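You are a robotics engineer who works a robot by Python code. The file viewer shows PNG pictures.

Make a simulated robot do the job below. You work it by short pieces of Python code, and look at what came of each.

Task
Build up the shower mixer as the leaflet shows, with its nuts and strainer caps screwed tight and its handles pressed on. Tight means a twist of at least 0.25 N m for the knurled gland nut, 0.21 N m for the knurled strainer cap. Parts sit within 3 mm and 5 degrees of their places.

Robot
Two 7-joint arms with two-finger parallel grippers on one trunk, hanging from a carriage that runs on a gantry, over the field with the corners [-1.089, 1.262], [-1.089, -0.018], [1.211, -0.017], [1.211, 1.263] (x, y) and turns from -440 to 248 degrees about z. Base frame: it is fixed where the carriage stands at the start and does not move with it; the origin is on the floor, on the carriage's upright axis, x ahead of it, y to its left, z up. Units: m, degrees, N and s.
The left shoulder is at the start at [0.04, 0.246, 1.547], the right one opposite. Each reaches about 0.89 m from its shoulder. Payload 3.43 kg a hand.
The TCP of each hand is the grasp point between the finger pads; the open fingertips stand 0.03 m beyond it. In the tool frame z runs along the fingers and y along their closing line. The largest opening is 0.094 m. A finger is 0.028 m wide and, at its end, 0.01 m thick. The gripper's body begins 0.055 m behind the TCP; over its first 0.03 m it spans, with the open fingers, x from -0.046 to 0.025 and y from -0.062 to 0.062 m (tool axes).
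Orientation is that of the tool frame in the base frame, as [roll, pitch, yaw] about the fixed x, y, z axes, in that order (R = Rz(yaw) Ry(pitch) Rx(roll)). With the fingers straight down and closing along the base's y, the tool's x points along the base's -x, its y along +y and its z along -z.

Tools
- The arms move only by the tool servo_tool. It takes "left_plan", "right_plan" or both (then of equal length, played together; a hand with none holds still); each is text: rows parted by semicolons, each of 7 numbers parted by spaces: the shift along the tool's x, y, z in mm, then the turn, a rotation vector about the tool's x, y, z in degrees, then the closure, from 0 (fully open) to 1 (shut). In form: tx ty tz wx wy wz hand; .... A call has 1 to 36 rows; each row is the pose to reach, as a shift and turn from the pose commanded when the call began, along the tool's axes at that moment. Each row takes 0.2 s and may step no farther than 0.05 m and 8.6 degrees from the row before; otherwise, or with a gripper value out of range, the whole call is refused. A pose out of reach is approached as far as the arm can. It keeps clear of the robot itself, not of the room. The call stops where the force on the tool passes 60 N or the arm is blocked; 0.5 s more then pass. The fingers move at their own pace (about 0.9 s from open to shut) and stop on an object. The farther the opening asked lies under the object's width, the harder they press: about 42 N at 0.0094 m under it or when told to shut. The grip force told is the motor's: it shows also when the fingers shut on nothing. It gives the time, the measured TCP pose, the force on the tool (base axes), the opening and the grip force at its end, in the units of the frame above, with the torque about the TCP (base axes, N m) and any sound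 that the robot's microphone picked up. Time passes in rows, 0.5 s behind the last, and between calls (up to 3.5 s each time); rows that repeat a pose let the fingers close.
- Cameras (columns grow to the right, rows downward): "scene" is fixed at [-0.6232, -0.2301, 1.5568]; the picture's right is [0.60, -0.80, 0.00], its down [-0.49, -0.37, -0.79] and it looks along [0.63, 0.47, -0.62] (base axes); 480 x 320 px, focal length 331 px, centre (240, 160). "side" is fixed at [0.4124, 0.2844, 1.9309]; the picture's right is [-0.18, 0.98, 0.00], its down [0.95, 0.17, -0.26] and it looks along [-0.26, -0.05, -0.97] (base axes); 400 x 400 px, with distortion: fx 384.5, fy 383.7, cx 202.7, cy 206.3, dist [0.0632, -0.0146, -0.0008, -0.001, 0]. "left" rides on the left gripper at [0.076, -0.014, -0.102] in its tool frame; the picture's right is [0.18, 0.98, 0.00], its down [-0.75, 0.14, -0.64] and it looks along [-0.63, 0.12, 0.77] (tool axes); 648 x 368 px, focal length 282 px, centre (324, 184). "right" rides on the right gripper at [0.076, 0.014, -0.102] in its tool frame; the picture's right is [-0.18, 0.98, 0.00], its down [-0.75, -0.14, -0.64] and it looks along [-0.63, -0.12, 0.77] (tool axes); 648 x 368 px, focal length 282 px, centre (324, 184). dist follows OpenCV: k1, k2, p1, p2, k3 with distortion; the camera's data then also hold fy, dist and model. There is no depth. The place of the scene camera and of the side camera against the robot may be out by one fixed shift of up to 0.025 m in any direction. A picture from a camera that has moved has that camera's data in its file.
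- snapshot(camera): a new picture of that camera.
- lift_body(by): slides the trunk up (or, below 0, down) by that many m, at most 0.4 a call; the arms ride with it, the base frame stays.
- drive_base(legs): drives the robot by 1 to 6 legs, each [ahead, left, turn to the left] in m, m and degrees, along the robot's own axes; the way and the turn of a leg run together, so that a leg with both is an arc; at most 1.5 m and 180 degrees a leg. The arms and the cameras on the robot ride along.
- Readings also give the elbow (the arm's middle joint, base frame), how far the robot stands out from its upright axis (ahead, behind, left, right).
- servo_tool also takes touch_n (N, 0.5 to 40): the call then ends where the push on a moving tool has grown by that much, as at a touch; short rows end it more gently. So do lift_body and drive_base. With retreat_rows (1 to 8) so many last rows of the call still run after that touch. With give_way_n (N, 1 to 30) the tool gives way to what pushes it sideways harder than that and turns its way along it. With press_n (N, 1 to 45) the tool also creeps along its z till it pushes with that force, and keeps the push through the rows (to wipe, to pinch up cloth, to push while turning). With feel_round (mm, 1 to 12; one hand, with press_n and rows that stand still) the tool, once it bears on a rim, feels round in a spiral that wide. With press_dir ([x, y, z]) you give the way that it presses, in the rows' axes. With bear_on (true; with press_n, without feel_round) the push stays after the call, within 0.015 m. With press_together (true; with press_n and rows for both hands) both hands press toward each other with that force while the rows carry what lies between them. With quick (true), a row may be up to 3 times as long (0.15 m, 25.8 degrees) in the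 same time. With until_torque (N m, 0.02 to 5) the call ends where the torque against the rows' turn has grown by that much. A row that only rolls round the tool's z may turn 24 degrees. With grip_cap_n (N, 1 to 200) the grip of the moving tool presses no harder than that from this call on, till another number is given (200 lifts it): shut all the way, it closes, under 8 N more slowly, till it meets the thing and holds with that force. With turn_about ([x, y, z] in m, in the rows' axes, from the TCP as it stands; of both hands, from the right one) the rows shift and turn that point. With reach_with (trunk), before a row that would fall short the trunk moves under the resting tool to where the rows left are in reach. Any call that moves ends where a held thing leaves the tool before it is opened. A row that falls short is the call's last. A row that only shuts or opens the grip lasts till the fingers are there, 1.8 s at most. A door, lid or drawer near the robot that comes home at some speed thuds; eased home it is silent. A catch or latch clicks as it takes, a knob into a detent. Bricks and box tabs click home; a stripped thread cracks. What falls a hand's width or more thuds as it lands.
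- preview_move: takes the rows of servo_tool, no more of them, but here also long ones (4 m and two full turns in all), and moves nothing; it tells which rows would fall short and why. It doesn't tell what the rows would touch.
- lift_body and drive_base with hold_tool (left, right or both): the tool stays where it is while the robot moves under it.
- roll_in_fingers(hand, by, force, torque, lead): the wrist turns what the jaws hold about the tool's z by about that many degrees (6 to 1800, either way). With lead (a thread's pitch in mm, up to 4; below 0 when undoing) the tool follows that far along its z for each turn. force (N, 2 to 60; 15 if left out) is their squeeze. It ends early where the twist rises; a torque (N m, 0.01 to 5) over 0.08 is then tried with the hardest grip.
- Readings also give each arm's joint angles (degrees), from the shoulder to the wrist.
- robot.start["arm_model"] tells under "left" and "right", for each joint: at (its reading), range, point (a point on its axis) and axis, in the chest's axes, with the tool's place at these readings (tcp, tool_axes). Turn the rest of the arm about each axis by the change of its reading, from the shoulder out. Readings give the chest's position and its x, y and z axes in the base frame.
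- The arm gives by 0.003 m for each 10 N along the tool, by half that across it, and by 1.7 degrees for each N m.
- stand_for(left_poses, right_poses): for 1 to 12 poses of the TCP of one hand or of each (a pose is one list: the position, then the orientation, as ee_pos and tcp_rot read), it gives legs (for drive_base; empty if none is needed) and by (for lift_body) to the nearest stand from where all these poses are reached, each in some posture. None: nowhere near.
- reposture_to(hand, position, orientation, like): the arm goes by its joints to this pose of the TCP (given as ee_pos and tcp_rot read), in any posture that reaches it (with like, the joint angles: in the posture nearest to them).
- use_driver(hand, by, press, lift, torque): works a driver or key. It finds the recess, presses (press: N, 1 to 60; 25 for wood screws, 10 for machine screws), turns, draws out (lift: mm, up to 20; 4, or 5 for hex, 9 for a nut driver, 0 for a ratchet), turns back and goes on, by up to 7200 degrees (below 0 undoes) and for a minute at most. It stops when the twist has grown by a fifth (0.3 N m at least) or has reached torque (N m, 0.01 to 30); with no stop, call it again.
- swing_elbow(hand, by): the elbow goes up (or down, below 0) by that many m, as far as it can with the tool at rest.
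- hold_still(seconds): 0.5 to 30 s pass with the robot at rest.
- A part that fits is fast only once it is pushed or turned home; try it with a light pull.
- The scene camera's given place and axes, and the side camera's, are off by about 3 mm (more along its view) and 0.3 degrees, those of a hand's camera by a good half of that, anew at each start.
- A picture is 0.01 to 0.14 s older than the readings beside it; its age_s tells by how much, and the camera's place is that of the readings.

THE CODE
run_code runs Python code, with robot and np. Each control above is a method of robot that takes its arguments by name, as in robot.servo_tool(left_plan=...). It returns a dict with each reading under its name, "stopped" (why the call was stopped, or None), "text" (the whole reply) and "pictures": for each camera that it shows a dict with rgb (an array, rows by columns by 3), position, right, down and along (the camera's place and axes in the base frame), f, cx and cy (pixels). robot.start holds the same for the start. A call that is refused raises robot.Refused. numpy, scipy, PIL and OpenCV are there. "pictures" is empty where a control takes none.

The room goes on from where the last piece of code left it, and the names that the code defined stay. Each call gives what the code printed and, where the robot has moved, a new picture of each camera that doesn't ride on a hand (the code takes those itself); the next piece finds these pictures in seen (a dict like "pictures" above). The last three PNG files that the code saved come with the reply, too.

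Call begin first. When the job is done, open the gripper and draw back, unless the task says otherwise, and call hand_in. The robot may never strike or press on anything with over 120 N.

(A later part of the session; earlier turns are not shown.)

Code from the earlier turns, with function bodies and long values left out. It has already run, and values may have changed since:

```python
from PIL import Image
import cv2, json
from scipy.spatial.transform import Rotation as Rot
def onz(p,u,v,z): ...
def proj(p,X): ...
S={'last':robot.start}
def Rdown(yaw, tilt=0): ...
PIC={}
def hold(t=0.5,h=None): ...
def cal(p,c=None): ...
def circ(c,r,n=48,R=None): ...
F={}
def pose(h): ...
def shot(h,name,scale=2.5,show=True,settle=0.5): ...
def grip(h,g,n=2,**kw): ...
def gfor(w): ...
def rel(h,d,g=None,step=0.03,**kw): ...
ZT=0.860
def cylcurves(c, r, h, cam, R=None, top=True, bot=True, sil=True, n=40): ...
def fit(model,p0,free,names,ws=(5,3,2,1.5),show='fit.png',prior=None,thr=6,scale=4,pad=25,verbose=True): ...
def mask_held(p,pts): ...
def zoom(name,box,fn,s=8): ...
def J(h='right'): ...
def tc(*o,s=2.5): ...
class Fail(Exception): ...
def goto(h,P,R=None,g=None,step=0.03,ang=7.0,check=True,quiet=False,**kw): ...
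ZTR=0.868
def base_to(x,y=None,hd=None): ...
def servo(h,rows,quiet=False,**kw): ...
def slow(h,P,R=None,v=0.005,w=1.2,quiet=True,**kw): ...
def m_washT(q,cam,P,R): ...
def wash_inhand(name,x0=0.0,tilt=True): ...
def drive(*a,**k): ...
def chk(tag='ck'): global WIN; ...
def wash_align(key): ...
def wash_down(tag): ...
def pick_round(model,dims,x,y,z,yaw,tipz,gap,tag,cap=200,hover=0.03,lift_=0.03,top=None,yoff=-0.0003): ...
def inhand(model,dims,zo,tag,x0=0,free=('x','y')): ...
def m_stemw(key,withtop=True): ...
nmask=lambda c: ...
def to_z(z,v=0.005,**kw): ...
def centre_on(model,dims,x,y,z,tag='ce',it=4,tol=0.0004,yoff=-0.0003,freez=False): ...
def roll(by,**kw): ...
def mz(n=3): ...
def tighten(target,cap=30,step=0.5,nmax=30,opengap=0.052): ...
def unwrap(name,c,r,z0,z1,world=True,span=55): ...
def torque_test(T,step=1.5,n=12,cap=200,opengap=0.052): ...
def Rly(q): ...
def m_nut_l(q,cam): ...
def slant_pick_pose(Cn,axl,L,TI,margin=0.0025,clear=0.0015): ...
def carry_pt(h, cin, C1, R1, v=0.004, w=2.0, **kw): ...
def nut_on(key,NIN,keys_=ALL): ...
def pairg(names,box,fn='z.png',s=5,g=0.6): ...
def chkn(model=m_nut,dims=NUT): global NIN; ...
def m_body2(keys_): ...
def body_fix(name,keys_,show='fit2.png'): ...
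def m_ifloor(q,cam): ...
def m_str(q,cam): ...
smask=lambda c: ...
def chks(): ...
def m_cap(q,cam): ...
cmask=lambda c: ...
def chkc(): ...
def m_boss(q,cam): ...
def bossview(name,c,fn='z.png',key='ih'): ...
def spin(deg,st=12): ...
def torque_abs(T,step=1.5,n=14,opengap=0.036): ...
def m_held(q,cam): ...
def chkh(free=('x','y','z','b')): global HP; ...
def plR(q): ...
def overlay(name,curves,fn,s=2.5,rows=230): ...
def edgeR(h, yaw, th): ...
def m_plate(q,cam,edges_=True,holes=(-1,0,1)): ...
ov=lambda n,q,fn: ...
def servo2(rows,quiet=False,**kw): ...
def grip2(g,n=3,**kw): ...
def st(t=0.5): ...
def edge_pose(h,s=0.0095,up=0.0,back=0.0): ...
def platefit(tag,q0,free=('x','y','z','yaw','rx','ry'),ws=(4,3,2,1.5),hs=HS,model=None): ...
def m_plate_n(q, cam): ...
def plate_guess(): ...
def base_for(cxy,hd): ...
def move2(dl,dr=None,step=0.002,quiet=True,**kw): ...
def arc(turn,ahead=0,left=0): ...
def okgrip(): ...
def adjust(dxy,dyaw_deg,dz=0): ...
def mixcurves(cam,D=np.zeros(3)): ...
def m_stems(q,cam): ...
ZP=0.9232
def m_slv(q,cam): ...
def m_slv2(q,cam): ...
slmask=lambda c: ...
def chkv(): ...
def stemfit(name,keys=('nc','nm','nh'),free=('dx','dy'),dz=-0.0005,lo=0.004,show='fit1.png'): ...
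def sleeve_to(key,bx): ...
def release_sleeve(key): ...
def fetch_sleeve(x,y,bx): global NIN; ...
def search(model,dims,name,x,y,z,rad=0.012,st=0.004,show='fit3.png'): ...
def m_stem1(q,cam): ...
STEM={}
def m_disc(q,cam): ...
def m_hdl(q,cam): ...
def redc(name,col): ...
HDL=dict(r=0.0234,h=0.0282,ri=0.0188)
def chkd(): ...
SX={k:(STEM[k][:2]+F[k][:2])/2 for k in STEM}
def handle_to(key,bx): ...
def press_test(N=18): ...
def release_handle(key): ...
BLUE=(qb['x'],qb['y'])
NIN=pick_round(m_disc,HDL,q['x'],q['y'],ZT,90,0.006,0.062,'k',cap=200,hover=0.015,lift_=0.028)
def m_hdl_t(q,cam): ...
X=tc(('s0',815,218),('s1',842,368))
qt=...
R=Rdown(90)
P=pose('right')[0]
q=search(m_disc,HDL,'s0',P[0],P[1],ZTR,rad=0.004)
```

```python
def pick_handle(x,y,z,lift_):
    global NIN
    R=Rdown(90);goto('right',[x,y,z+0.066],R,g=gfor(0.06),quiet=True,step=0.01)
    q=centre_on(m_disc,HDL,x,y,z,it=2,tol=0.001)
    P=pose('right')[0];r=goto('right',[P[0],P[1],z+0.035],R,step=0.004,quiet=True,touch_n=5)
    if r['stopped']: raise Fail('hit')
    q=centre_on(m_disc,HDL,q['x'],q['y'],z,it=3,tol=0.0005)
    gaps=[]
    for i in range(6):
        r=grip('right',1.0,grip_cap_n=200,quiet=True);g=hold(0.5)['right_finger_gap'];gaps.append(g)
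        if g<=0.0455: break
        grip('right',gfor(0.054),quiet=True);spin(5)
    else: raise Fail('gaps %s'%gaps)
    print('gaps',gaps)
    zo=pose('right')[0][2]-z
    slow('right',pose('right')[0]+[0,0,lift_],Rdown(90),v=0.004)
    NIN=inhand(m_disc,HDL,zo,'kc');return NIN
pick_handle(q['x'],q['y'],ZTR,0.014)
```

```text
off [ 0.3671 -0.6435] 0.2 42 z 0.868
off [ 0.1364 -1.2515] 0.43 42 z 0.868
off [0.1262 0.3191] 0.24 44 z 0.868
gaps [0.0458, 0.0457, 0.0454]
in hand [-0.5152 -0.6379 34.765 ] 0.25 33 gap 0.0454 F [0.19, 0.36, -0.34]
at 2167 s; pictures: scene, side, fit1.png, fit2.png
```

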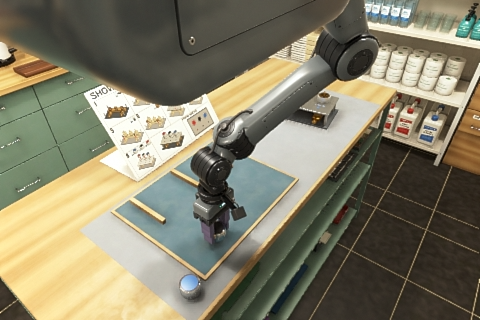

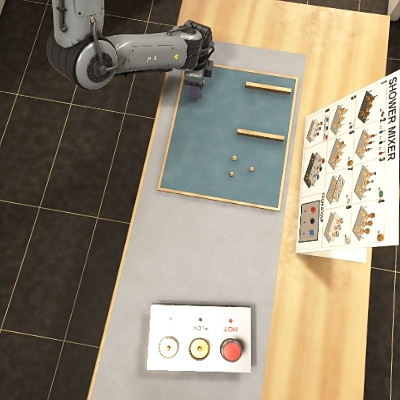

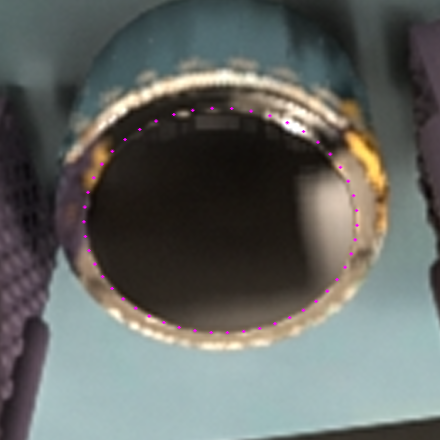

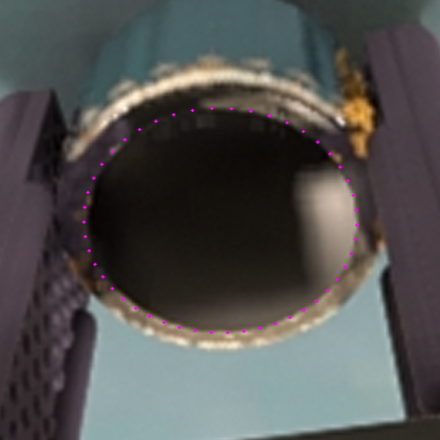

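```python
slow('right',[-0.205,0.25,0.918],Rdown(90),v=0.005);chkd()
for i in range(4): drive(dx=0.128);chkd()
print(pose('right')[0]);J()
```

```text
in hand [ 1.4205 -1.1908 34.7652] 0.1 7 gap 0.0447 F [0.27, 0.23, -0.92]
Traceback (most recent call last):
  File "code215", line 1, in <module>
    slow('right',[-0.205,0.25,0.918],Rdown(90),v=0.005);chkd()
                                                        ~~~~^^
  File "code206", line 5, in chkd
    if abs(v[0]-NIN[0])>0.001: raise Fail('moved in hand')
                               ^^^^^^^^^^^^^^^^^^^^^^^^^^^
Fail: moved in hand
at 2172 s; pictures: scene, side, fit2.png
```

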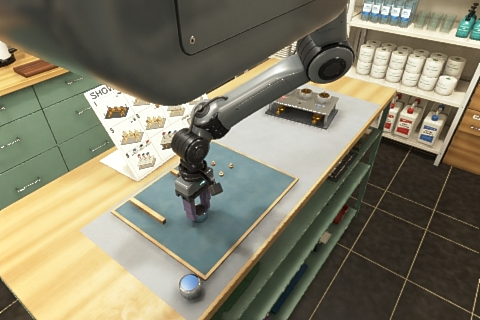

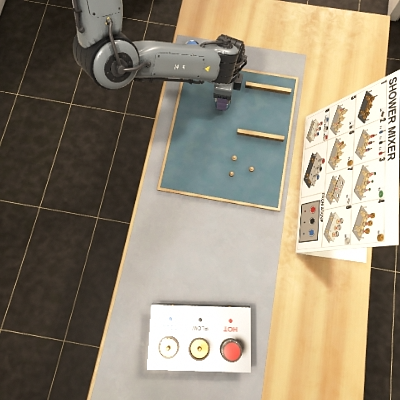

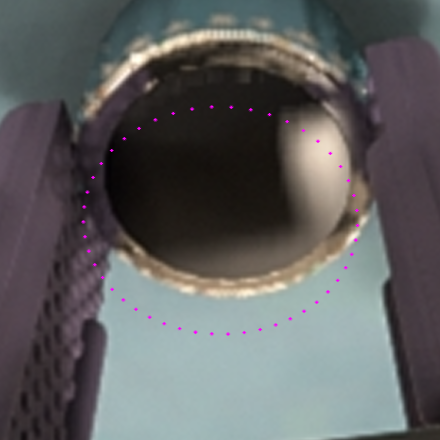

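```python
p=PIC['ck'];P,R=p['tcp']
X=onz(cal(p),*[v for v in (proj(cal(p),P+R.apply([0,0,0.022])))],P[2]-0.022)
qq=fit(m_disc,dict(HDL,x=P[0],y=P[1],z=P[2]-0.049),['x','y','z'],['ck'],ws=(8,5,3,2,1.5),show='fit3.png',prior=dict(x=0.002,y=0.002,z=0.02));print(R.inv().apply(np.array([qq['x'],qq['y'],qq['z']])-P)*1000,P)
print(hold(2.0)['right_mean force'])
r=rel('right',[0,0,-0.016],step=0.001,touch_n=2.5)
grip('right',gfor(0.051),quiet=True);grip('right',gfor(0.062),quiet=True)
rel('right',[0,0,0.03],step=0.008,quiet=True);shot('right','s0',show=False);P=pose('right')[0]
q=search(m_disc,HDL,'s0',P[0],P[1],ZTR,rad=0.004,show='fit.png')
```

```text
{'r': 0.0234, 'h': 0.0282, 'ri': 0.0188, 'x': -0.2053, 'y': 0.2486, 'z': 0.8684, '_med': 0.2157, '_n': 35.0}
[-0.4258 -0.7945 50.467 ] [-0.206   0.2482  0.9188]
[0.23, 0.15, -0.45]
right t 2175.3 pos [-0.2063, 0.2488, 0.9158] rot [179.8, -0.1, -89.9] F [0.9, -0.4, 0.0] M [0.03, 0.0, -0.01] gap 0.0447 gf 41.6 stop stopped in row 4 (right hand): the force on the tool changed by as much as was asked; the commanded pose now lies on the row's line, as far along as the tool got
   >> stopped in row 4 (right hand): the force on the tool changed by as much as was asked; the commanded pose now lies on the row's line, as far along as the tool got
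{'r': 0.0234, 'h': 0.0282, 'ri': 0.0188, 'x': -0.2058, 'y': 0.2488, 'z': 0.868, '_med': 0.193, '_n': 37.0}
at 2179 s; pictures: scene, side, fit3.png, fit.png
```

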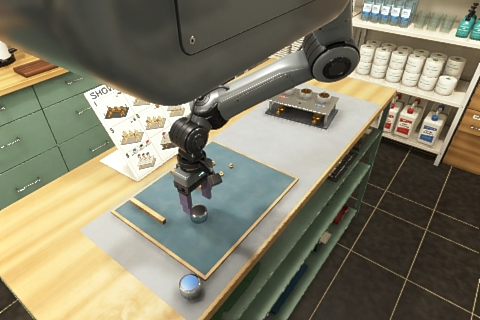

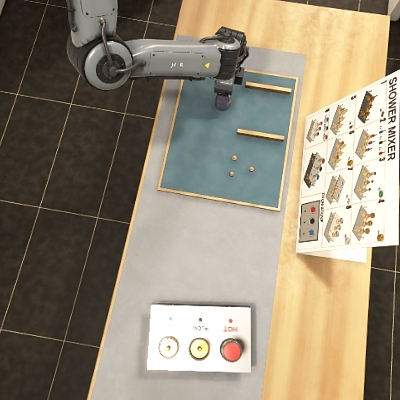

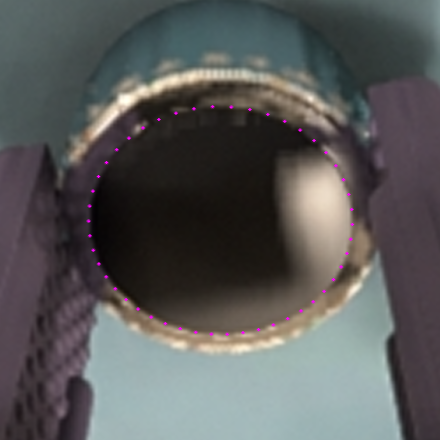

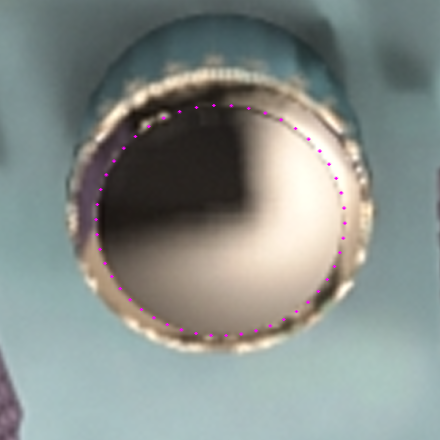

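```python
def chkd():
    v=inhand(m_disc,HDL,NIN[2],'ck',x0=NIN[0]);p=PIC['ck'];P,R=p['tcp']
    q=fit(m_disc,dict(HDL,x=(P+R.apply(v))[0],y=(P+R.apply(v))[1],z=(P+R.apply(v))[2]),['x','y'],['ck'],ws=(1.5,),show=None,verbose=False)
    if abs(v[0]-NIN[0])>0.001 or q['_n']<20: raise Fail('moved in hand')
pick_handle(q['x'],q['y'],ZTR,0.012)
for i in range(4): drive(dx=0.128);chkd()
print(pose('right')[0]);J()
```

```text
off [ 0.7009 -0.9038] 0.27 43 z 0.868
off [ 0.1161 -0.4754] 0.32 41 z 0.868
off [0.0396 0.4896] 0.38 41 z 0.868
gaps [0.0455]
in hand [-0.5986 -0.5405 34.2644] 0.3 31 gap 0.0455 F [-0.12, -0.09, -0.41]
base [-0.2725, -0.0087, 91.2] None [-0.5635, 0.2227, 1.1417] [-0.077, 0.2478, 0.9144]
in hand [-0.5706 -0.5582 34.2646] 0.24 32 gap 0.0455 F [0.01, 0.23, -0.54]
base [-0.1435, -0.0092, 91.2] None [-0.4345, 0.2232, 1.141] [0.0509, 0.2477, 0.9156]
in hand [-0.8064 -0.3584 34.264 ] 0.33 31 gap 0.0455 F [0.15, 0.17, -0.11]
base [-0.018, -0.006, 91.3] None [-0.3089, 0.2226, 1.1425] [0.1768, 0.2491, 0.9139]
in hand [-0.802  -0.3029 34.2645] 0.26 31 gap 0.0455 F [0.2, -0.37, -0.44]
base [0.1086, -0.0079, 91.3] None [-0.1826, 0.2218, 1.1414] [0.3047, 0.2486, 0.9148]
in hand [-0.7373 -0.4739 34.2644] 0.31 32 gap 0.0455 F [-0.12, 0.61, -0.64]
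[0.3051 0.2478 0.9154]
[-4.5, 30.0, -41.8, 84.3, -34.2, -55.2, 77.2]
at 2196 s; pictures: scene, side, fit1.png, fit2.png
```

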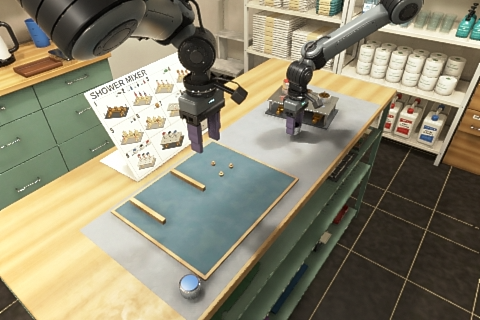

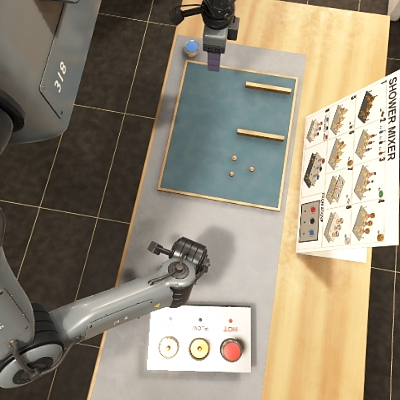

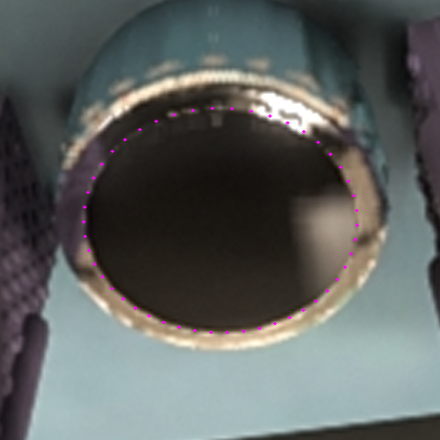

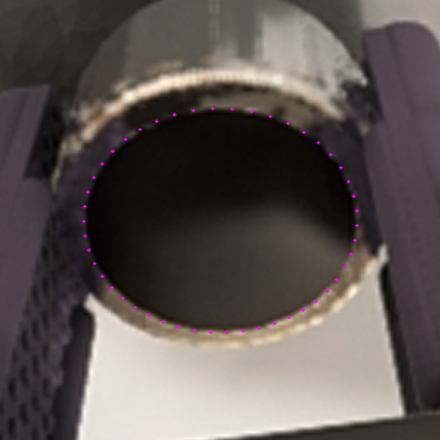

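```python
def handle_to(key):
    R=Rdown(90);tgt=np.r_[SX[key],0]-R.apply(NIN);zc=0.967+NIN[2];P=pose('right')[0]
    slow('right',[tgt[0]-0.18,tgt[1]-0.01,P[2]],R,v=0.005);chkd()
    to_z(0.932+NIN[2],v=0.006);drive(dx=0.105);chkd()
    to_z(zc,v=0.005)
    slow('right',[tgt[0],tgt[1],zc],R,v=0.005)
    to_z(0.964+NIN[2],v=0.002);chkd()
    for i in range(3):
        p=shot('right','s1',show=False);P,R=p['tcp'];c=P+R.apply(NIN);d=SX[key]-c[:2];print('need',d*1000)
        if np.linalg.norm(d)<0.0004 or i==2: break
        rel('right',[*(d*0.8),0],quiet=True)
    overlay('s1',[circ(np.r_[F[k][:2],ZP+0.021],0.0254,40) for k in STEM]+[circ(np.r_[F[k][:2],ZP],0.0254,40) for k in STEM],'o1.png')
    r=rel('right',[0,0,-0.02],step=0.001,touch_n=3)
    P,R=pose('right');c=P+R.apply(NIN);print('bottom',c);J();return c
NIN=np.array([-0.0005,-0.0004,0.0346])
c=handle_to('nm')
shot('right','s2')
```

```text
in hand [-1.0074 -0.4337 34.5995] 0.18 31 gap 0.0455 F [-0.18, 0.03, -0.51]
base [0.2087, -0.0078, 91.2] None [-0.0771, 0.2218, 1.1414] [0.4205, 0.2955, 0.9671]
in hand [-0.8726 -0.4556 34.5993] 0.17 32 gap 0.0455 F [-0.21, -0.21, -0.62]
in hand [-0.8401 -0.5093 34.5992] 0.15 29 gap 0.0455 F [-0.19, 0.03, -0.17]
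need [0.9641 1.2093]
need [-0.2875  0.3526]
need [-0.3709 -0.2927]
right t 2214.9 pos [0.4967, 0.3094, 0.9949] rot [180.0, -0.1, -89.9] F [-0.5, 0.0, 1.1] M [0.01, -0.01, 0.0] gap 0.0455 gf 41.6 stop stopped in row 6 (right hand): the force on the tool changed by as much as was asked; the commanded pose now lies on the row's line, as far along as the tool got
   >> stopped in row 6 (right hand): the force on the tool changed by as much as was asked; the commanded pose now lies on the row's line, as far along as the tool got
bottom [0.4971 0.3098 0.9603]
[-5.4, 32.3, -18.1, 91.1, -63.7, -57.8, 84.7]
at 2215 s; pictures: scene, side, fit2.png, o1.png, s2.png
```

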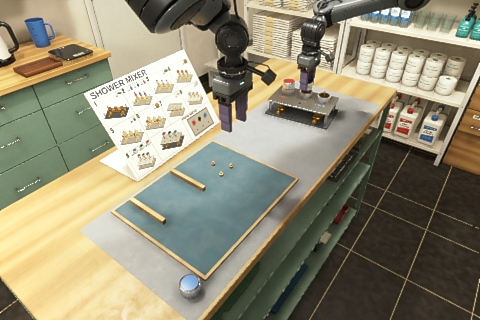

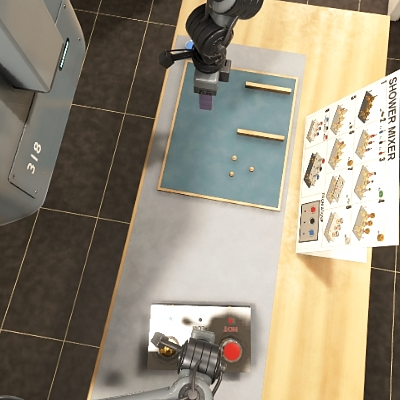

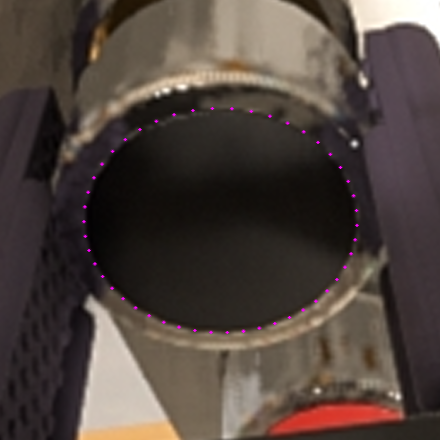

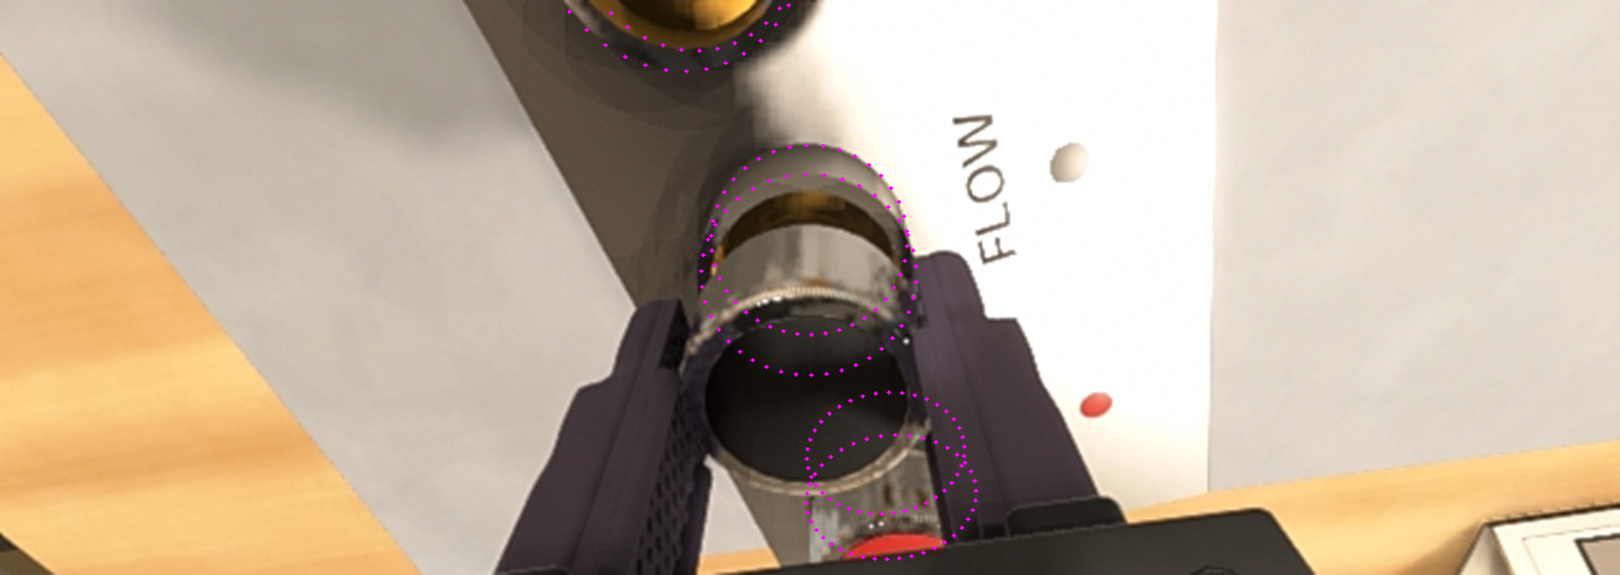

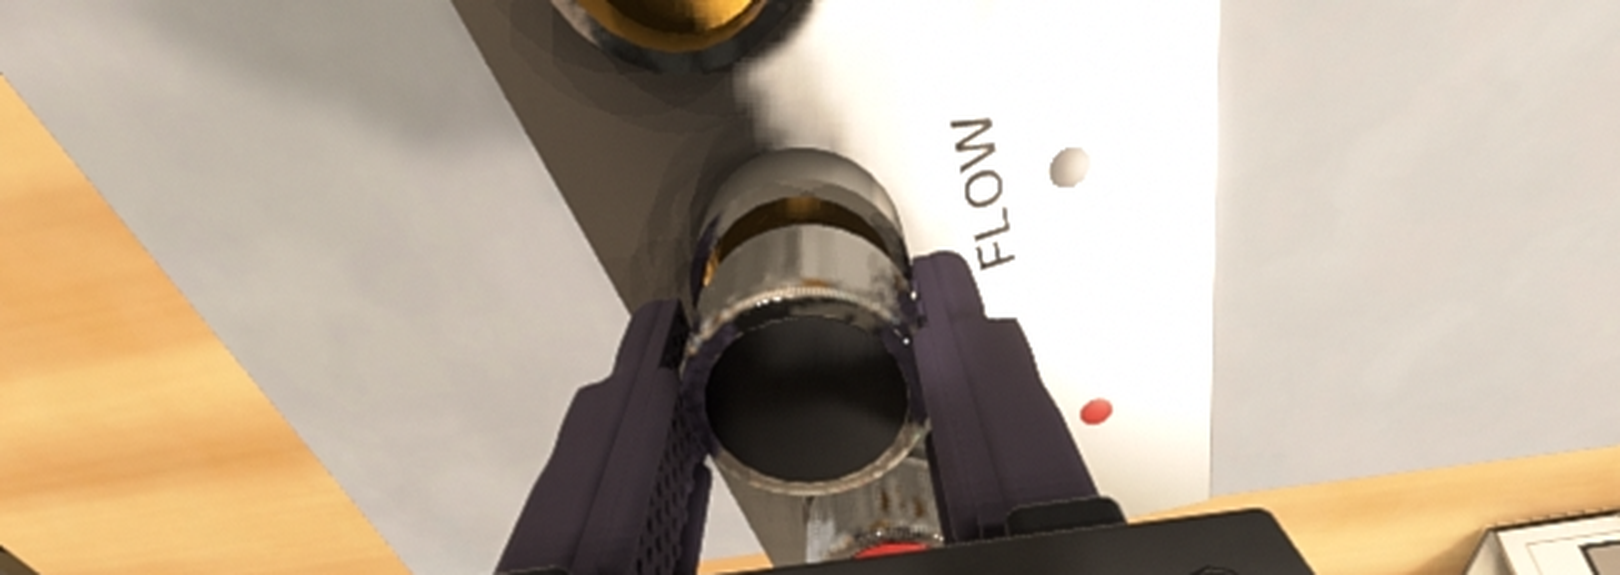

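```python
NIN=np.array([-0.00085,-0.00045,0.0346])
def sleeve_off(name,key,c):
    p=PIC[name];mask_held(p,[circ(c,0.0236),circ(c+[0,0,0.028],0.0236)])
    def m(q,cam):
        b=np.array([q['x'],q['y'],ZP]);v=cam-b;a=np.arctan2(v[1],v[0])+np.linspace(-1.3,1.3,26)
        f=lambda r,z:(b+np.stack([r*np.cos(a),r*np.sin(a),0*a+z],1),False)
        return [f(0.0254,0),f(0.0254,0.021),f(0.0218,0.021)]
    q=fit(m,dict(x=F[key][0],y=F[key][1]),['x','y'],[name],ws=(3,2,1.5),show='fit.png',verbose=False,thr=4)
    d=np.array([q['x'],q['y']])-c[:2];print('sleeve - handle',(d*1000).round(2),round(q['_med'],2),q['_n'],'abs',((SX[key]-c[:2])*1000).round(2));return d
rel('right',[0.0003,-0.001,0.0015],quiet=True)
for i in range(3):
    p=shot('right','s1',show=False);P,R=p['tcp'];c=P+R.apply(NIN);d=(sleeve_off('s1','nm',c)+(SX['nm']-c[:2]))/2
    if np.linalg.norm(d)<0.0005 or i==2: break
    rel('right',[*(d*0.8),0],quiet=True)
r=rel('right',[0,0,-0.018],step=0.001,touch_n=3)
P,R=pose('right');print('bottom',P+R.apply(NIN))
```

```text
sleeve - handle [ 0.59 -0.53] 0.24 68 abs [-0.26 -0.97]
sleeve - handle [ 0.67 -0.66] 0.3 68 abs [-0.34 -0.7 ]
sleeve - handle [ 0.65 -0.58] 0.29 71 abs [-0.38 -0.46]
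right t 2222.5 pos [0.4965, 0.3055, 0.9818] rot [180.0, -0.1, -89.9] F [0.1, -1.2, 1.0] M [-0.02, 0.0, -0.03] gap 0.0455 gf 42.2 stop stopped in row 19 (right hand): the force on the tool changed by as much as was asked; the commanded pose now lies on the row's line, as far along as the tool got
   >> heard: snap
   >> stopped in row 19 (right hand): the force on the tool changed by as much as was asked; the commanded pose now lies on the row's line, as far along as the tool got
bottom [0.4969 0.3063 0.9472]
at 2223 s; pictures: scene, side, fit.png
```

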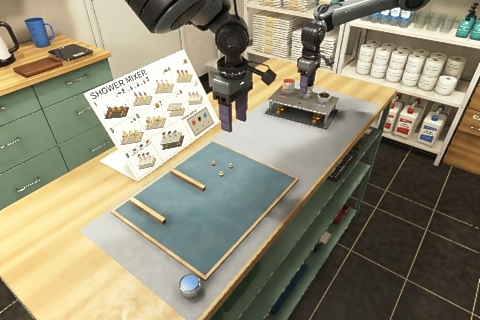

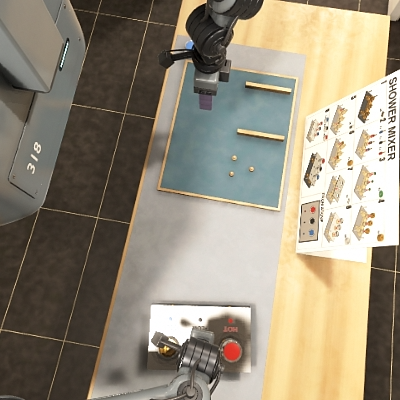

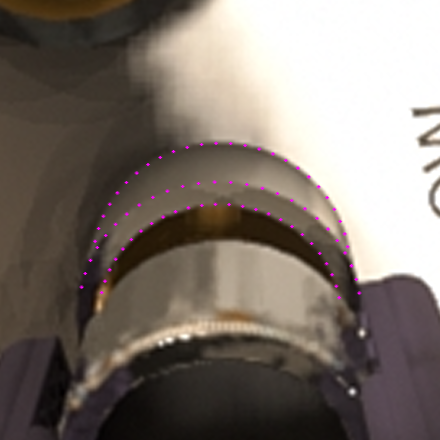

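```python
r=press_test()
release_handle('nm')
goto('right',[0.40,0.25,1.03],Rdown(90),step=0.02,g=gfor(0.064),quiet=True)
base_to(-0.43,0.003,90)
goto('right',[-0.30,0.16,0.99],Rdown(130),step=0.02,quiet=True);J()
goto('right',[BLUE[0],BLUE[1],0.955],Rdown(172),step=0.02,quiet=True);shot('right','s0');J();print(S['last']['right_elbow'])
q=search(m_disc,HDL,'s0',BLUE[0],BLUE[1],ZT,rad=0.004)
```

```text
right t 2224.7 pos [0.4965, 0.3057, 0.9818] rot [179.9, -0.1, -89.8] F [-0.3, -4.2, 16.1] M [-0.06, 0.02, 0.0] gap 0.0455 gf 41.4 stop None
sank 0.0 [-1.22, -4.54, 16.72]
rest [-1.06, -4.31, 15.85] [0.4966, 0.3057, 0.9818]
pull [-0.48, -1.71, 6.25] [0.4965, 0.3057, 0.9818]
pull [-0.37, -0.27, 0.96] [0.4965, 0.3057, 0.9818]
pull [-0.47, 0.08, -0.4] [0.4965, 0.3057, 0.9818]
pull [0.01, 0.05, -0.07] [0.4965, 0.3057, 0.9818]
pull [0.27, 0.96, -3.4] [0.4965, 0.3057, 0.9818]
{'r': 0.0234, 'h': 0.0282, 'ri': 0.0188, 'x': 0.4976, 'y': 0.3071, 'z': 0.9475, '_med': 0.2363, '_n': 42.0}
base [-0.4418, 0.0077, 89.5] None [-0.7204, 0.241, 1.1411] [-0.2439, 0.2581, 1.0299]
[-2.9, 37.6, -60.9, 106.3, -39.1, -66.1, 63.0]
[12.6, 28.1, -87.8, 96.0, -33.2, -64.8, 36.5]
[-0.063, 0.114, 1.3083]
{'r': 0.0234, 'h': 0.0282, 'ri': 0.0188, 'x': -0.3732, 'y': 0.1207, 'z': 0.86, '_med': 0.2453, '_n': 47.0}
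at 2244 s; pictures: scene, side, fit.png, s0.png, fit3.png
```

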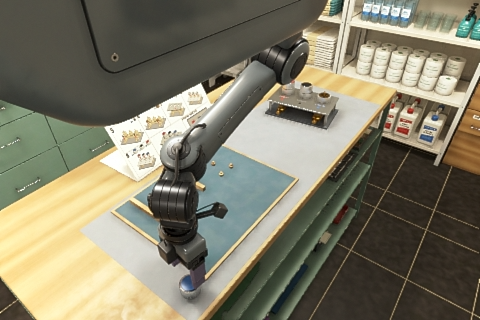

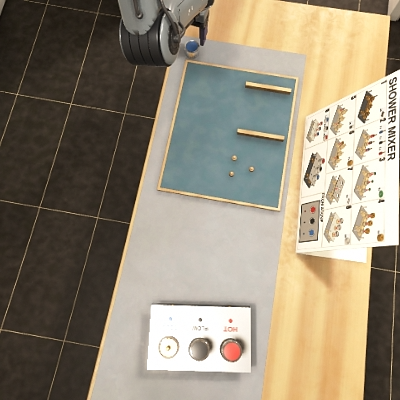

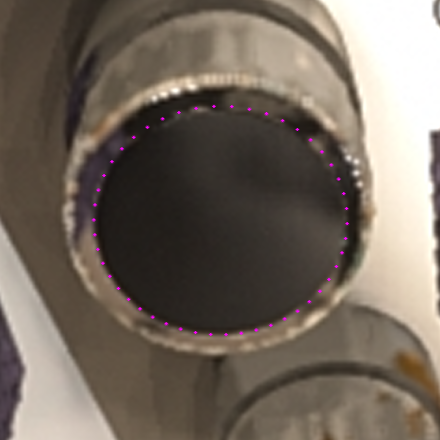

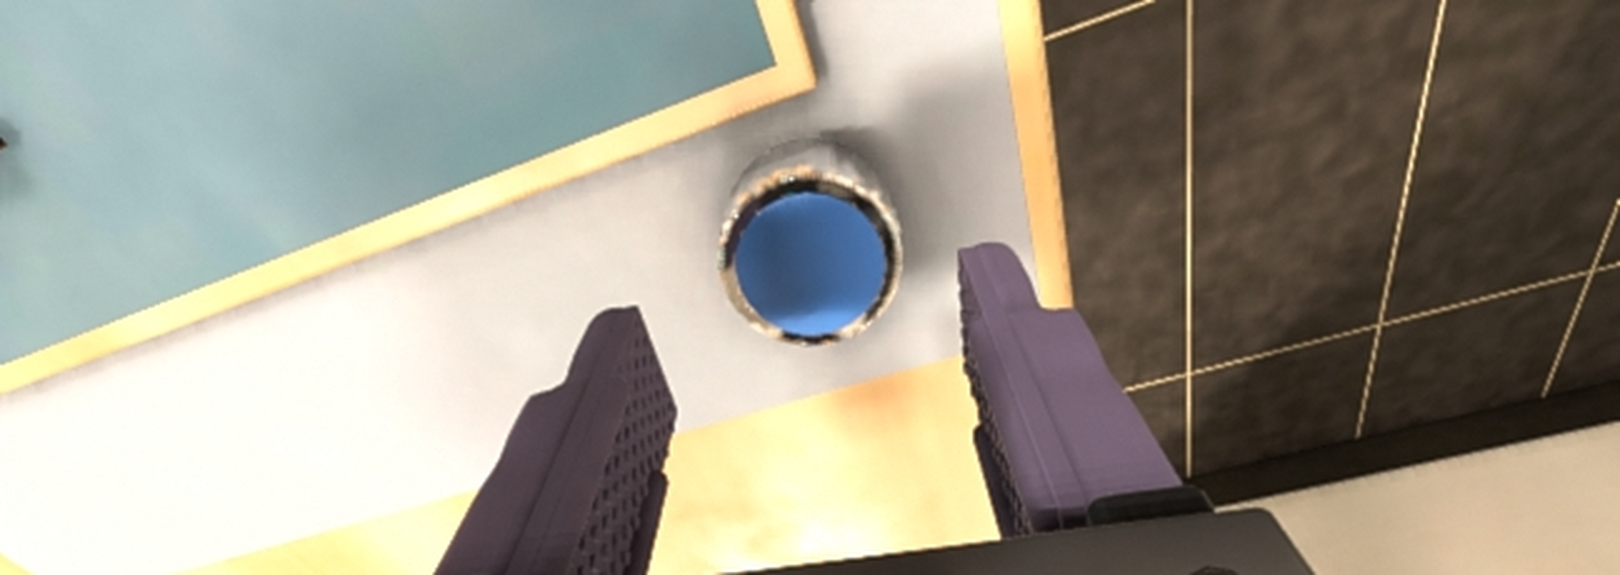

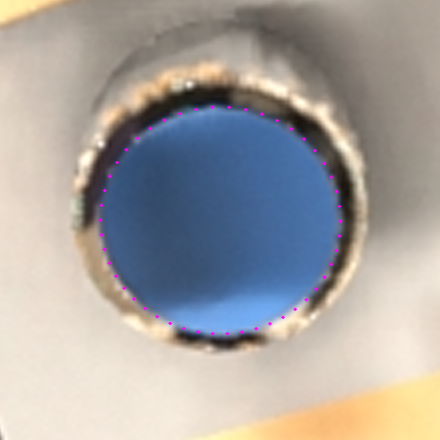

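```python
def pick_handle(x,y,z,lift_,yaw=90):
    global NIN
    R=Rdown(yaw);goto('right',[x,y,z+0.066],R,g=gfor(0.06),quiet=True,step=0.01)
    q=centre_on(m_disc,HDL,x,y,z,it=2,tol=0.001)
    P=pose('right')[0];r=goto('right',[P[0],P[1],z+0.035],R,step=0.004,quiet=True,touch_n=5)
    if r['stopped']: raise Fail('hit')
    q=centre_on(m_disc,HDL,q['x'],q['y'],z,it=3,tol=0.0005)
    gaps=[]
    for i in range(6):
        r=grip('right',1.0,grip_cap_n=200,quiet=True);g=hold(0.5)['right_finger_gap'];gaps.append(g)
        if g<=0.0455: break
        grip('right',gfor(0.054),quiet=True);spin(5)
    else: raise Fail('gaps %s'%gaps)
    print('gaps',gaps)
    zo=pose('right')[0][2]-z
    slow('right',pose('right')[0]+[0,0,lift_],v=0.004)
    NIN=inhand(m_disc,HDL,zo,'kc');return NIN
pick_handle(q['x'],q['y'],ZT,0.010,yaw=178)
P,R=pose('right');slow('right',[P[0],0.235,P[2]],R,v=0.005);chkd();J()
slow('right',[P[0],0.235,0.881+NIN[2]],R,v=0.004);chkd()
slow('right',[-0.235,0.235,0.881+NIN[2]],Rdown(90),v=0.005,w=2.5);chkd();J()
```

```text
off [ 0.9905 -0.4688] 0.25 45 z 0.86
off [0.0088 0.7017] 0.33 44 z 0.86
off [ 0.0538 -0.0495] 0.23 42 z 0.86
gaps [0.0462, 0.046, 0.0451]
in hand [ 0.082  -0.3194 35.0119] 0.3 29 gap 0.0451 F [-0.04, -0.11, -0.7]
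in hand [-0.1339 -0.3877 35.0121] 0.2 26 gap 0.0451 F [-0.16, -0.19, -0.59]
[18.5, 19.9, -79.9, 75.1, -37.2, -52.9, 32.4]
in hand [-0.075  -0.367  35.0122] 0.15 29 gap 0.0451 F [0.01, -0.02, -0.47]
in hand [ 0.2147 -0.4006 35.0112] 0.19 29 gap 0.0451 F [0.31, 0.24, -0.74]
[-4.6, 32.7, -46.4, 86.8, -32.6, -54.4, 79.4]
at 2274 s; pictures: scene, side, fit1.png, fit2.png
```

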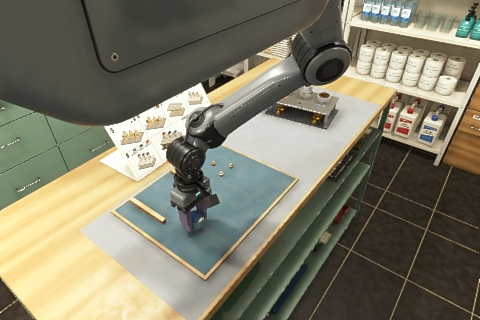

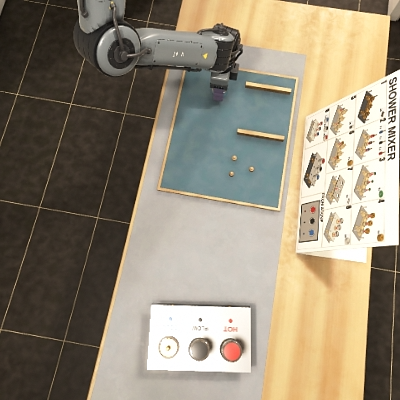

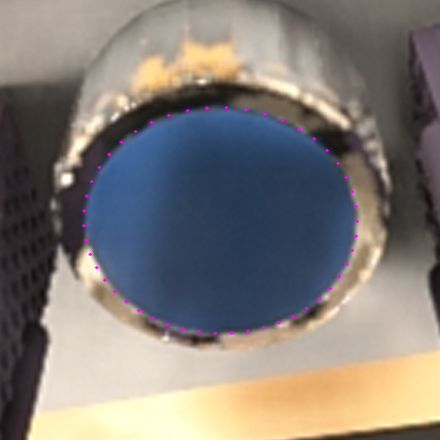

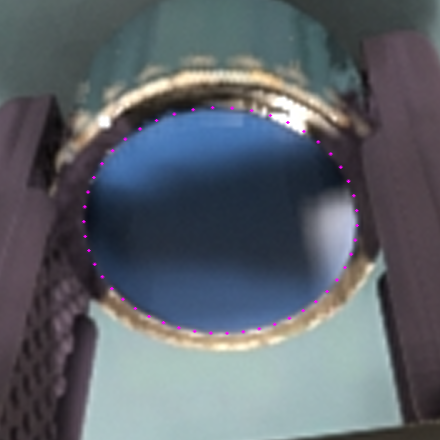

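```python
for i in range(4): drive(dx=0.137);chkd()
key='nc';R=Rdown(90);tgt=np.r_[SX[key],0]-R.apply(NIN);zc=0.967+NIN[2];P=pose('right')[0]
slow('right',[tgt[0]-0.183,tgt[1]-0.005,P[2]],R,v=0.005);chkd()
to_z(0.932+NIN[2],v=0.006);drive(dx=0.105);chkd()
to_z(zc,v=0.005)
slow('right',[tgt[0],tgt[1],zc],R,v=0.005)
to_z(0.9635+NIN[2],v=0.002);NIN=inhand(m_disc,HDL,NIN[2],'ck',x0=NIN[0])
for i in range(4):
    p=shot('right','s1',show=False);P,R=p['tcp'];c=P+R.apply(NIN);d=0.4*(sleeve_off('s1','nc',c)+[0.001,0])+0.6*(SX['nc']-c[:2])
    if np.linalg.norm(d)<0.0005 or i==3: break
    rel('right',[*(d*0.8),0],quiet=True)
r=rel('right',[0,0,-0.02],step=0.001,touch_n=3)
P,R=pose('right');print('bottom',P+R.apply(NIN));shot('right','s2')
```

```text
base [-0.297, 0.0046, 89.6] None [-0.5809, 0.242, 1.1416] [-0.0966, 0.2343, 0.9163]
in hand [ 0.1742 -0.6088 35.0114] 0.2 30 gap 0.0451 F [0.13, 0.05, -0.21]
base [-0.1611, 0.005, 89.4] None [-0.4441, 0.2419, 1.1421] [0.0395, 0.2321, 0.9162]
in hand [ 0.1321 -0.3725 35.0122] 0.24 30 gap 0.0451 F [-0.23, 0.27, -0.61]
base [-0.0293, 0.0043, 89.3] None [-0.3085, 0.2429, 1.1421] [0.1755, 0.234, 0.9154]
in hand [ 0.0166 -0.209  35.0119] 0.21 28 gap 0.0451 F [-0.2, 0.4, -0.48]
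base [0.1078, 0.0069, 89.2] None [-0.1732, 0.243, 1.1414] [0.3113, 0.2325, 0.916]
in hand [-0.0041 -0.2    35.0118] 0.2 29 gap 0.0451 F [0.11, 0.34, -0.66]
in hand [ 0.0569 -0.2806 35.0119] 0.22 28 gap 0.0451 F [0.12, 0.3, -0.32]
base [0.2114, 0.0048, 89.3] None [-0.068, 0.2419, 1.1415] [0.4279, 0.2299, 0.9669]
in hand [-0.0121 -0.4194 35.0117] 0.18 30 gap 0.0451 F [-0.08, -0.19, -0.37]
in hand [-0.0686 -0.4553 35.0116] 0.12 29 gap 0.0451 F [-0.25, 0.15, -0.42]
sleeve - handle [-1.14  0.34] 0.34 67 abs [-0.77 -0.44]
sleeve - handle [-0.55 -0.46] 0.27 69 abs [-0.12 -0.45]
right t 2300.8 pos [0.5093, 0.2345, 0.9823] rot [-179.9, 0.0, -90.2] F [1.2, 1.2, 1.0] M [-0.02, -0.05, 0.0] gap 0.0451 gf 42.3 stop stopped in row 20 (right hand): the force on the tool changed by as much as was asked; the commanded pose now lies on the row's line, as far along as the tool got
   >> heard: snap
   >> stopped in row 20 (right hand): the force on the tool changed by as much as was asked; the commanded pose now lies on the row's line, as far along as the tool got
bottom [0.5098 0.2346 0.9473]
at 2301 s; pictures: scene, side, fit2.png, fit.png, s2.png
```

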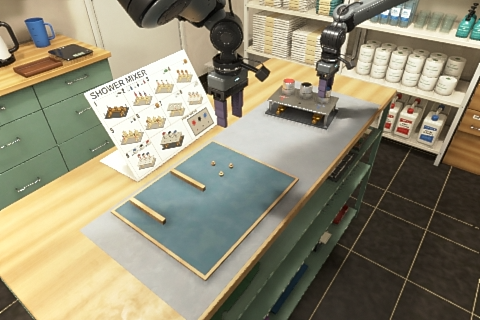

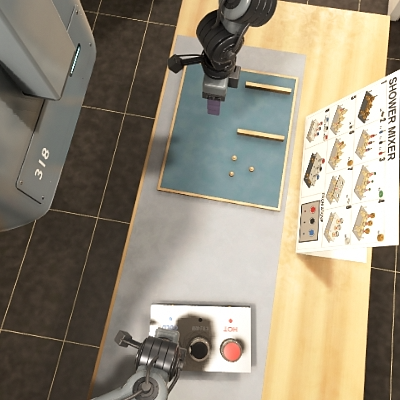

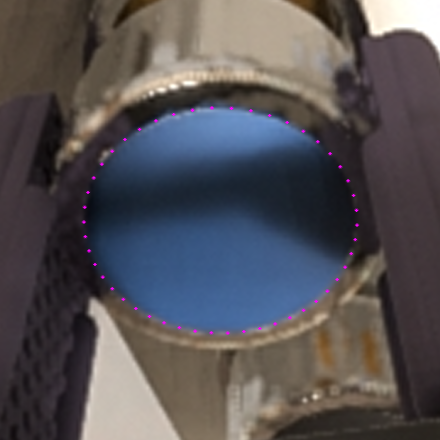

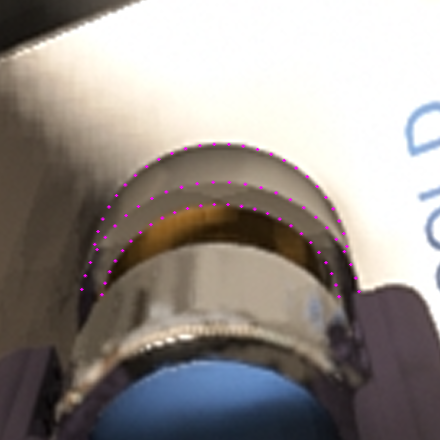

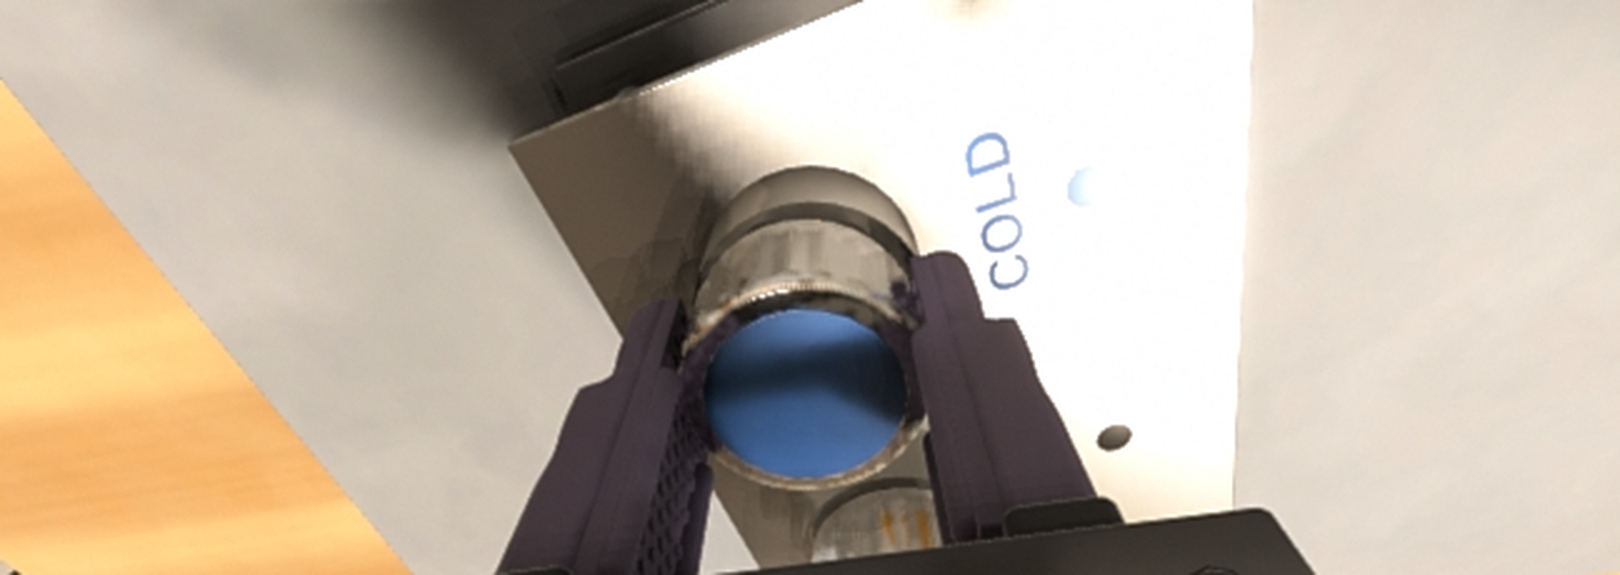

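```python
r=press_test()
release_handle('nc')
goto('right',[0.40,0.27,1.04],Rdown(90),step=0.02,g=0.0,quiet=True)
base_to(0.10,0.003,90)
goto('right',[0.40,0.292,1.06],Rdown(9,0),step=0.02,quiet=True);J();shot('right','f0')
goto('right',[0.335,0.282,0.975],Rdown(9,40),step=0.015,ang=4,quiet=True);J();p=shot('right','f1',show=False)
Image.fromarray(np.ascontiguousarray(cv2.resize(p['rgb'][:230],None,fx=2.5,fy=2.5,interpolation=cv2.INTER_CUBIC)[::-1,::-1])).save('f1.png')
```

```text
right t 2303.6 pos [0.5092, 0.2346, 0.9823] rot [-179.7, -0.1, -90.2] F [2.4, -2.5, 18.0] M [-0.12, -0.05, 0.02] gap 0.0451 gf 42.2 stop None
sank -0.4890221647632087 [2.62, -2.96, 16.8]
rest [2.11, -3.66, 18.62] [0.5092, 0.2346, 0.9823]
pull [1.89, -0.57, 8.66] [0.5092, 0.2346, 0.9823]
pull [1.61, 0.99, 2.55] [0.5092, 0.2345, 0.9823]
pull [1.46, 1.66, -0.9] [0.5092, 0.2345, 0.9823]
pull [1.89, 1.47, -0.81] [0.5092, 0.2345, 0.9823]
pull [3.06, 1.31, -3.47] [0.5091, 0.2345, 0.9823]
{'r': 0.0234, 'h': 0.0282, 'ri': 0.0188, 'x': 0.509, 'y': 0.2344, 'z': 0.9475, '_med': 0.2291, '_n': 45.0}
base [0.1062, 0.0046, 89.9] None [-0.1819, 0.2366, 1.1419] [0.2858, 0.272, 1.0388]
[-22.5, -5.8, 14.5, 112.1, -14.2, -88.8, 79.5]
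[12.9, 28.9, -77.4, 85.2, 13.7, -96.8, 139.2]
at 2325 s; pictures: scene, side, fit.png, f0.png, f1.png
```

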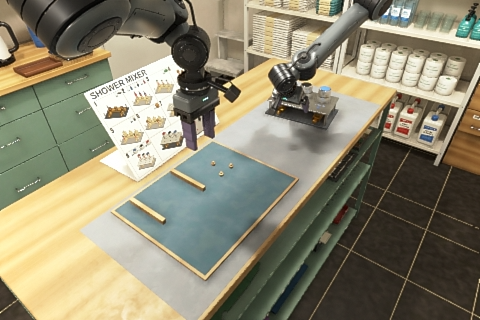

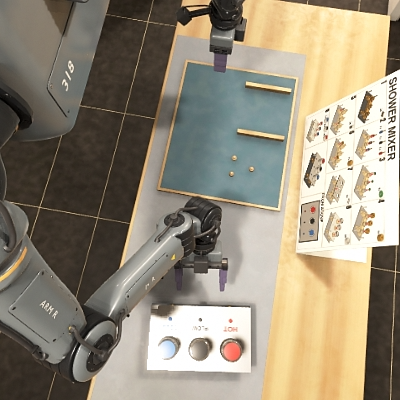

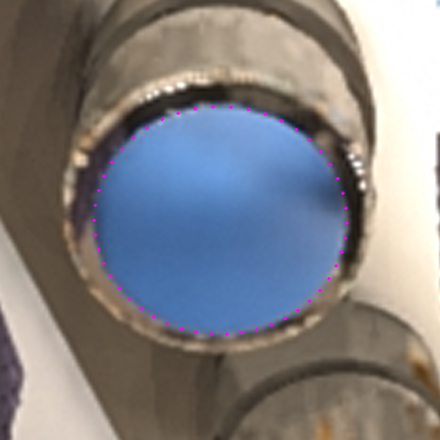

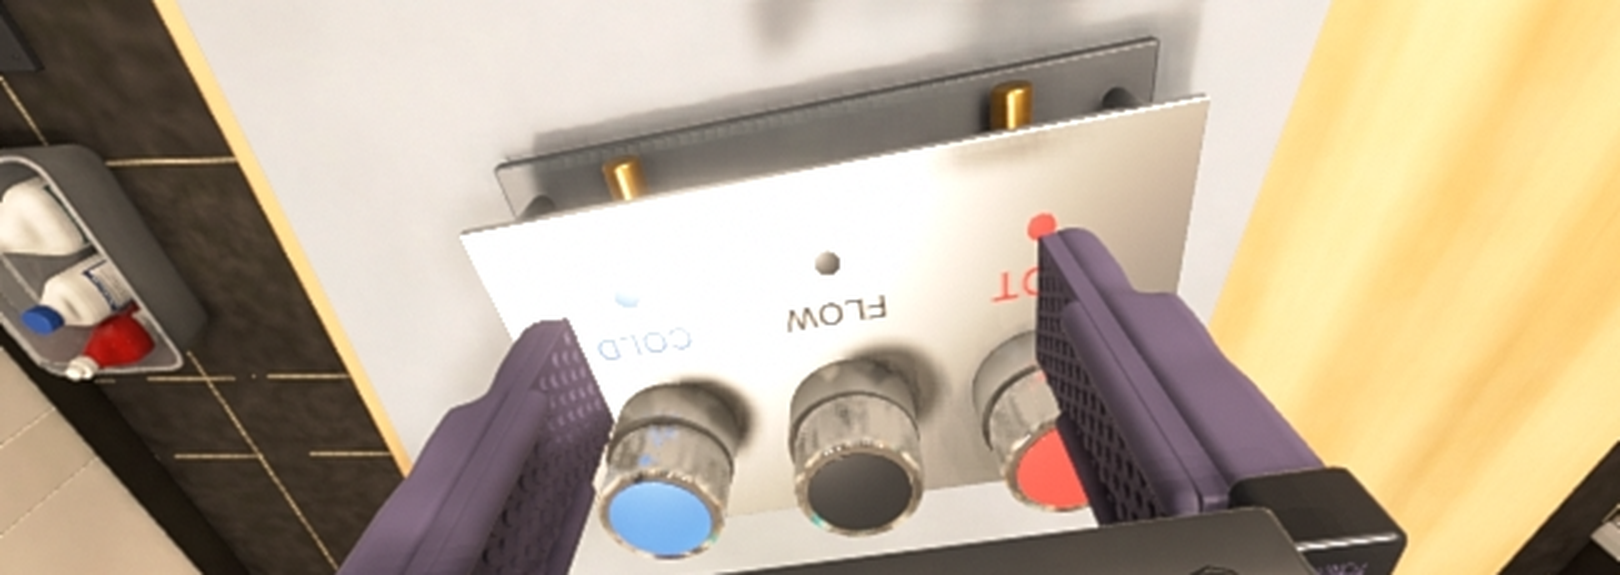

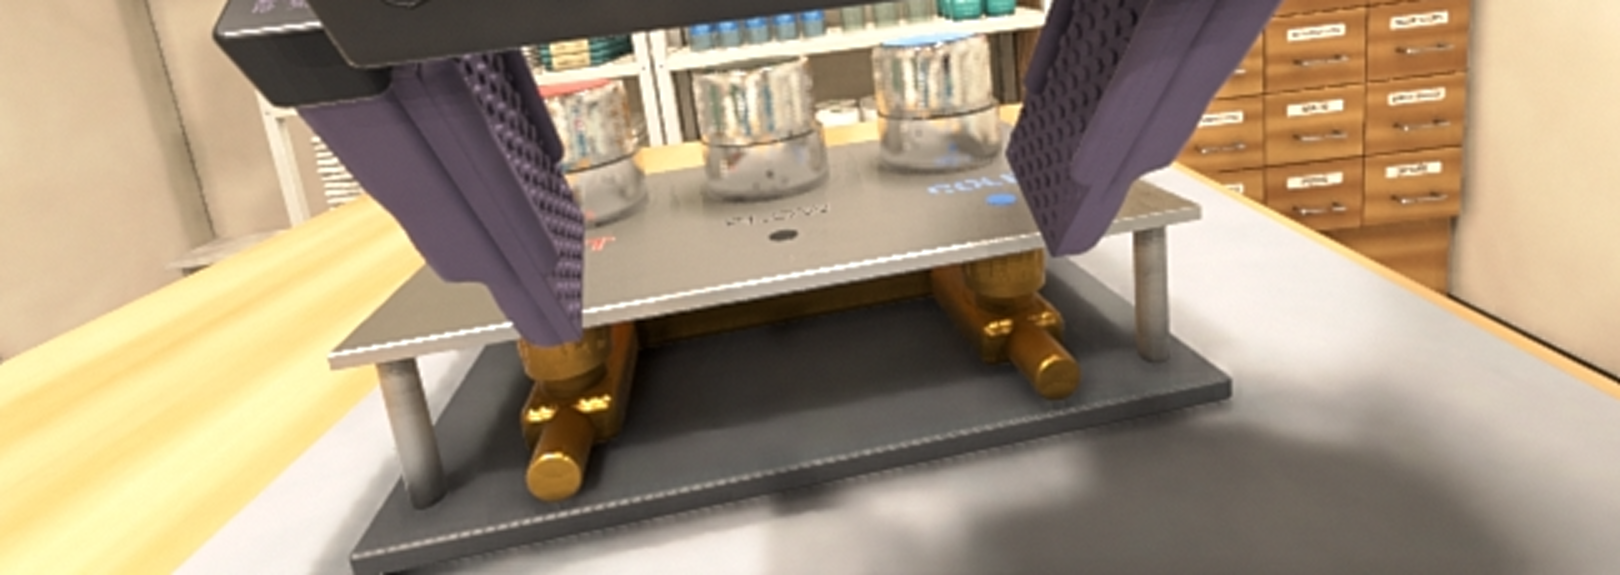

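```python
goto('right',[0.31,0.27,1.07],Rdown(9,0),step=0.015,ang=4,quiet=True)
goto('right',[0.29,0.20,1.13],Rdown(90),step=0.02,g=0.0,quiet=True)
grip('left',0.0,quiet=True)
base_to(-0.05,0.003,90)
r=st(2.0)
print(S['last']['right_finger_gap'],S['last']['left_finger_gap'])
```

```text
base [-0.0529, 0.0023, 89.9] None [-0.337, 0.2353, 1.1415] [0.1366, 0.197, 1.1291]
  left [-0.3375, 0.2354, 1.1414] [179.9, -0.1, -89.1] F [-0.16, 0.05, 0.03] M [0.03, -0.05, 0.01] gap 0.0941 0.1
  right [0.1356, 0.1972, 1.1291] [-180.0, 0.2, -89.9] F [0.03, -0.07, 0.04] M [0.01, 0.02, 0.01] gap 0.0941 0.0
0.0941 0.0941
at 2335 s; pictures: scene, side
```

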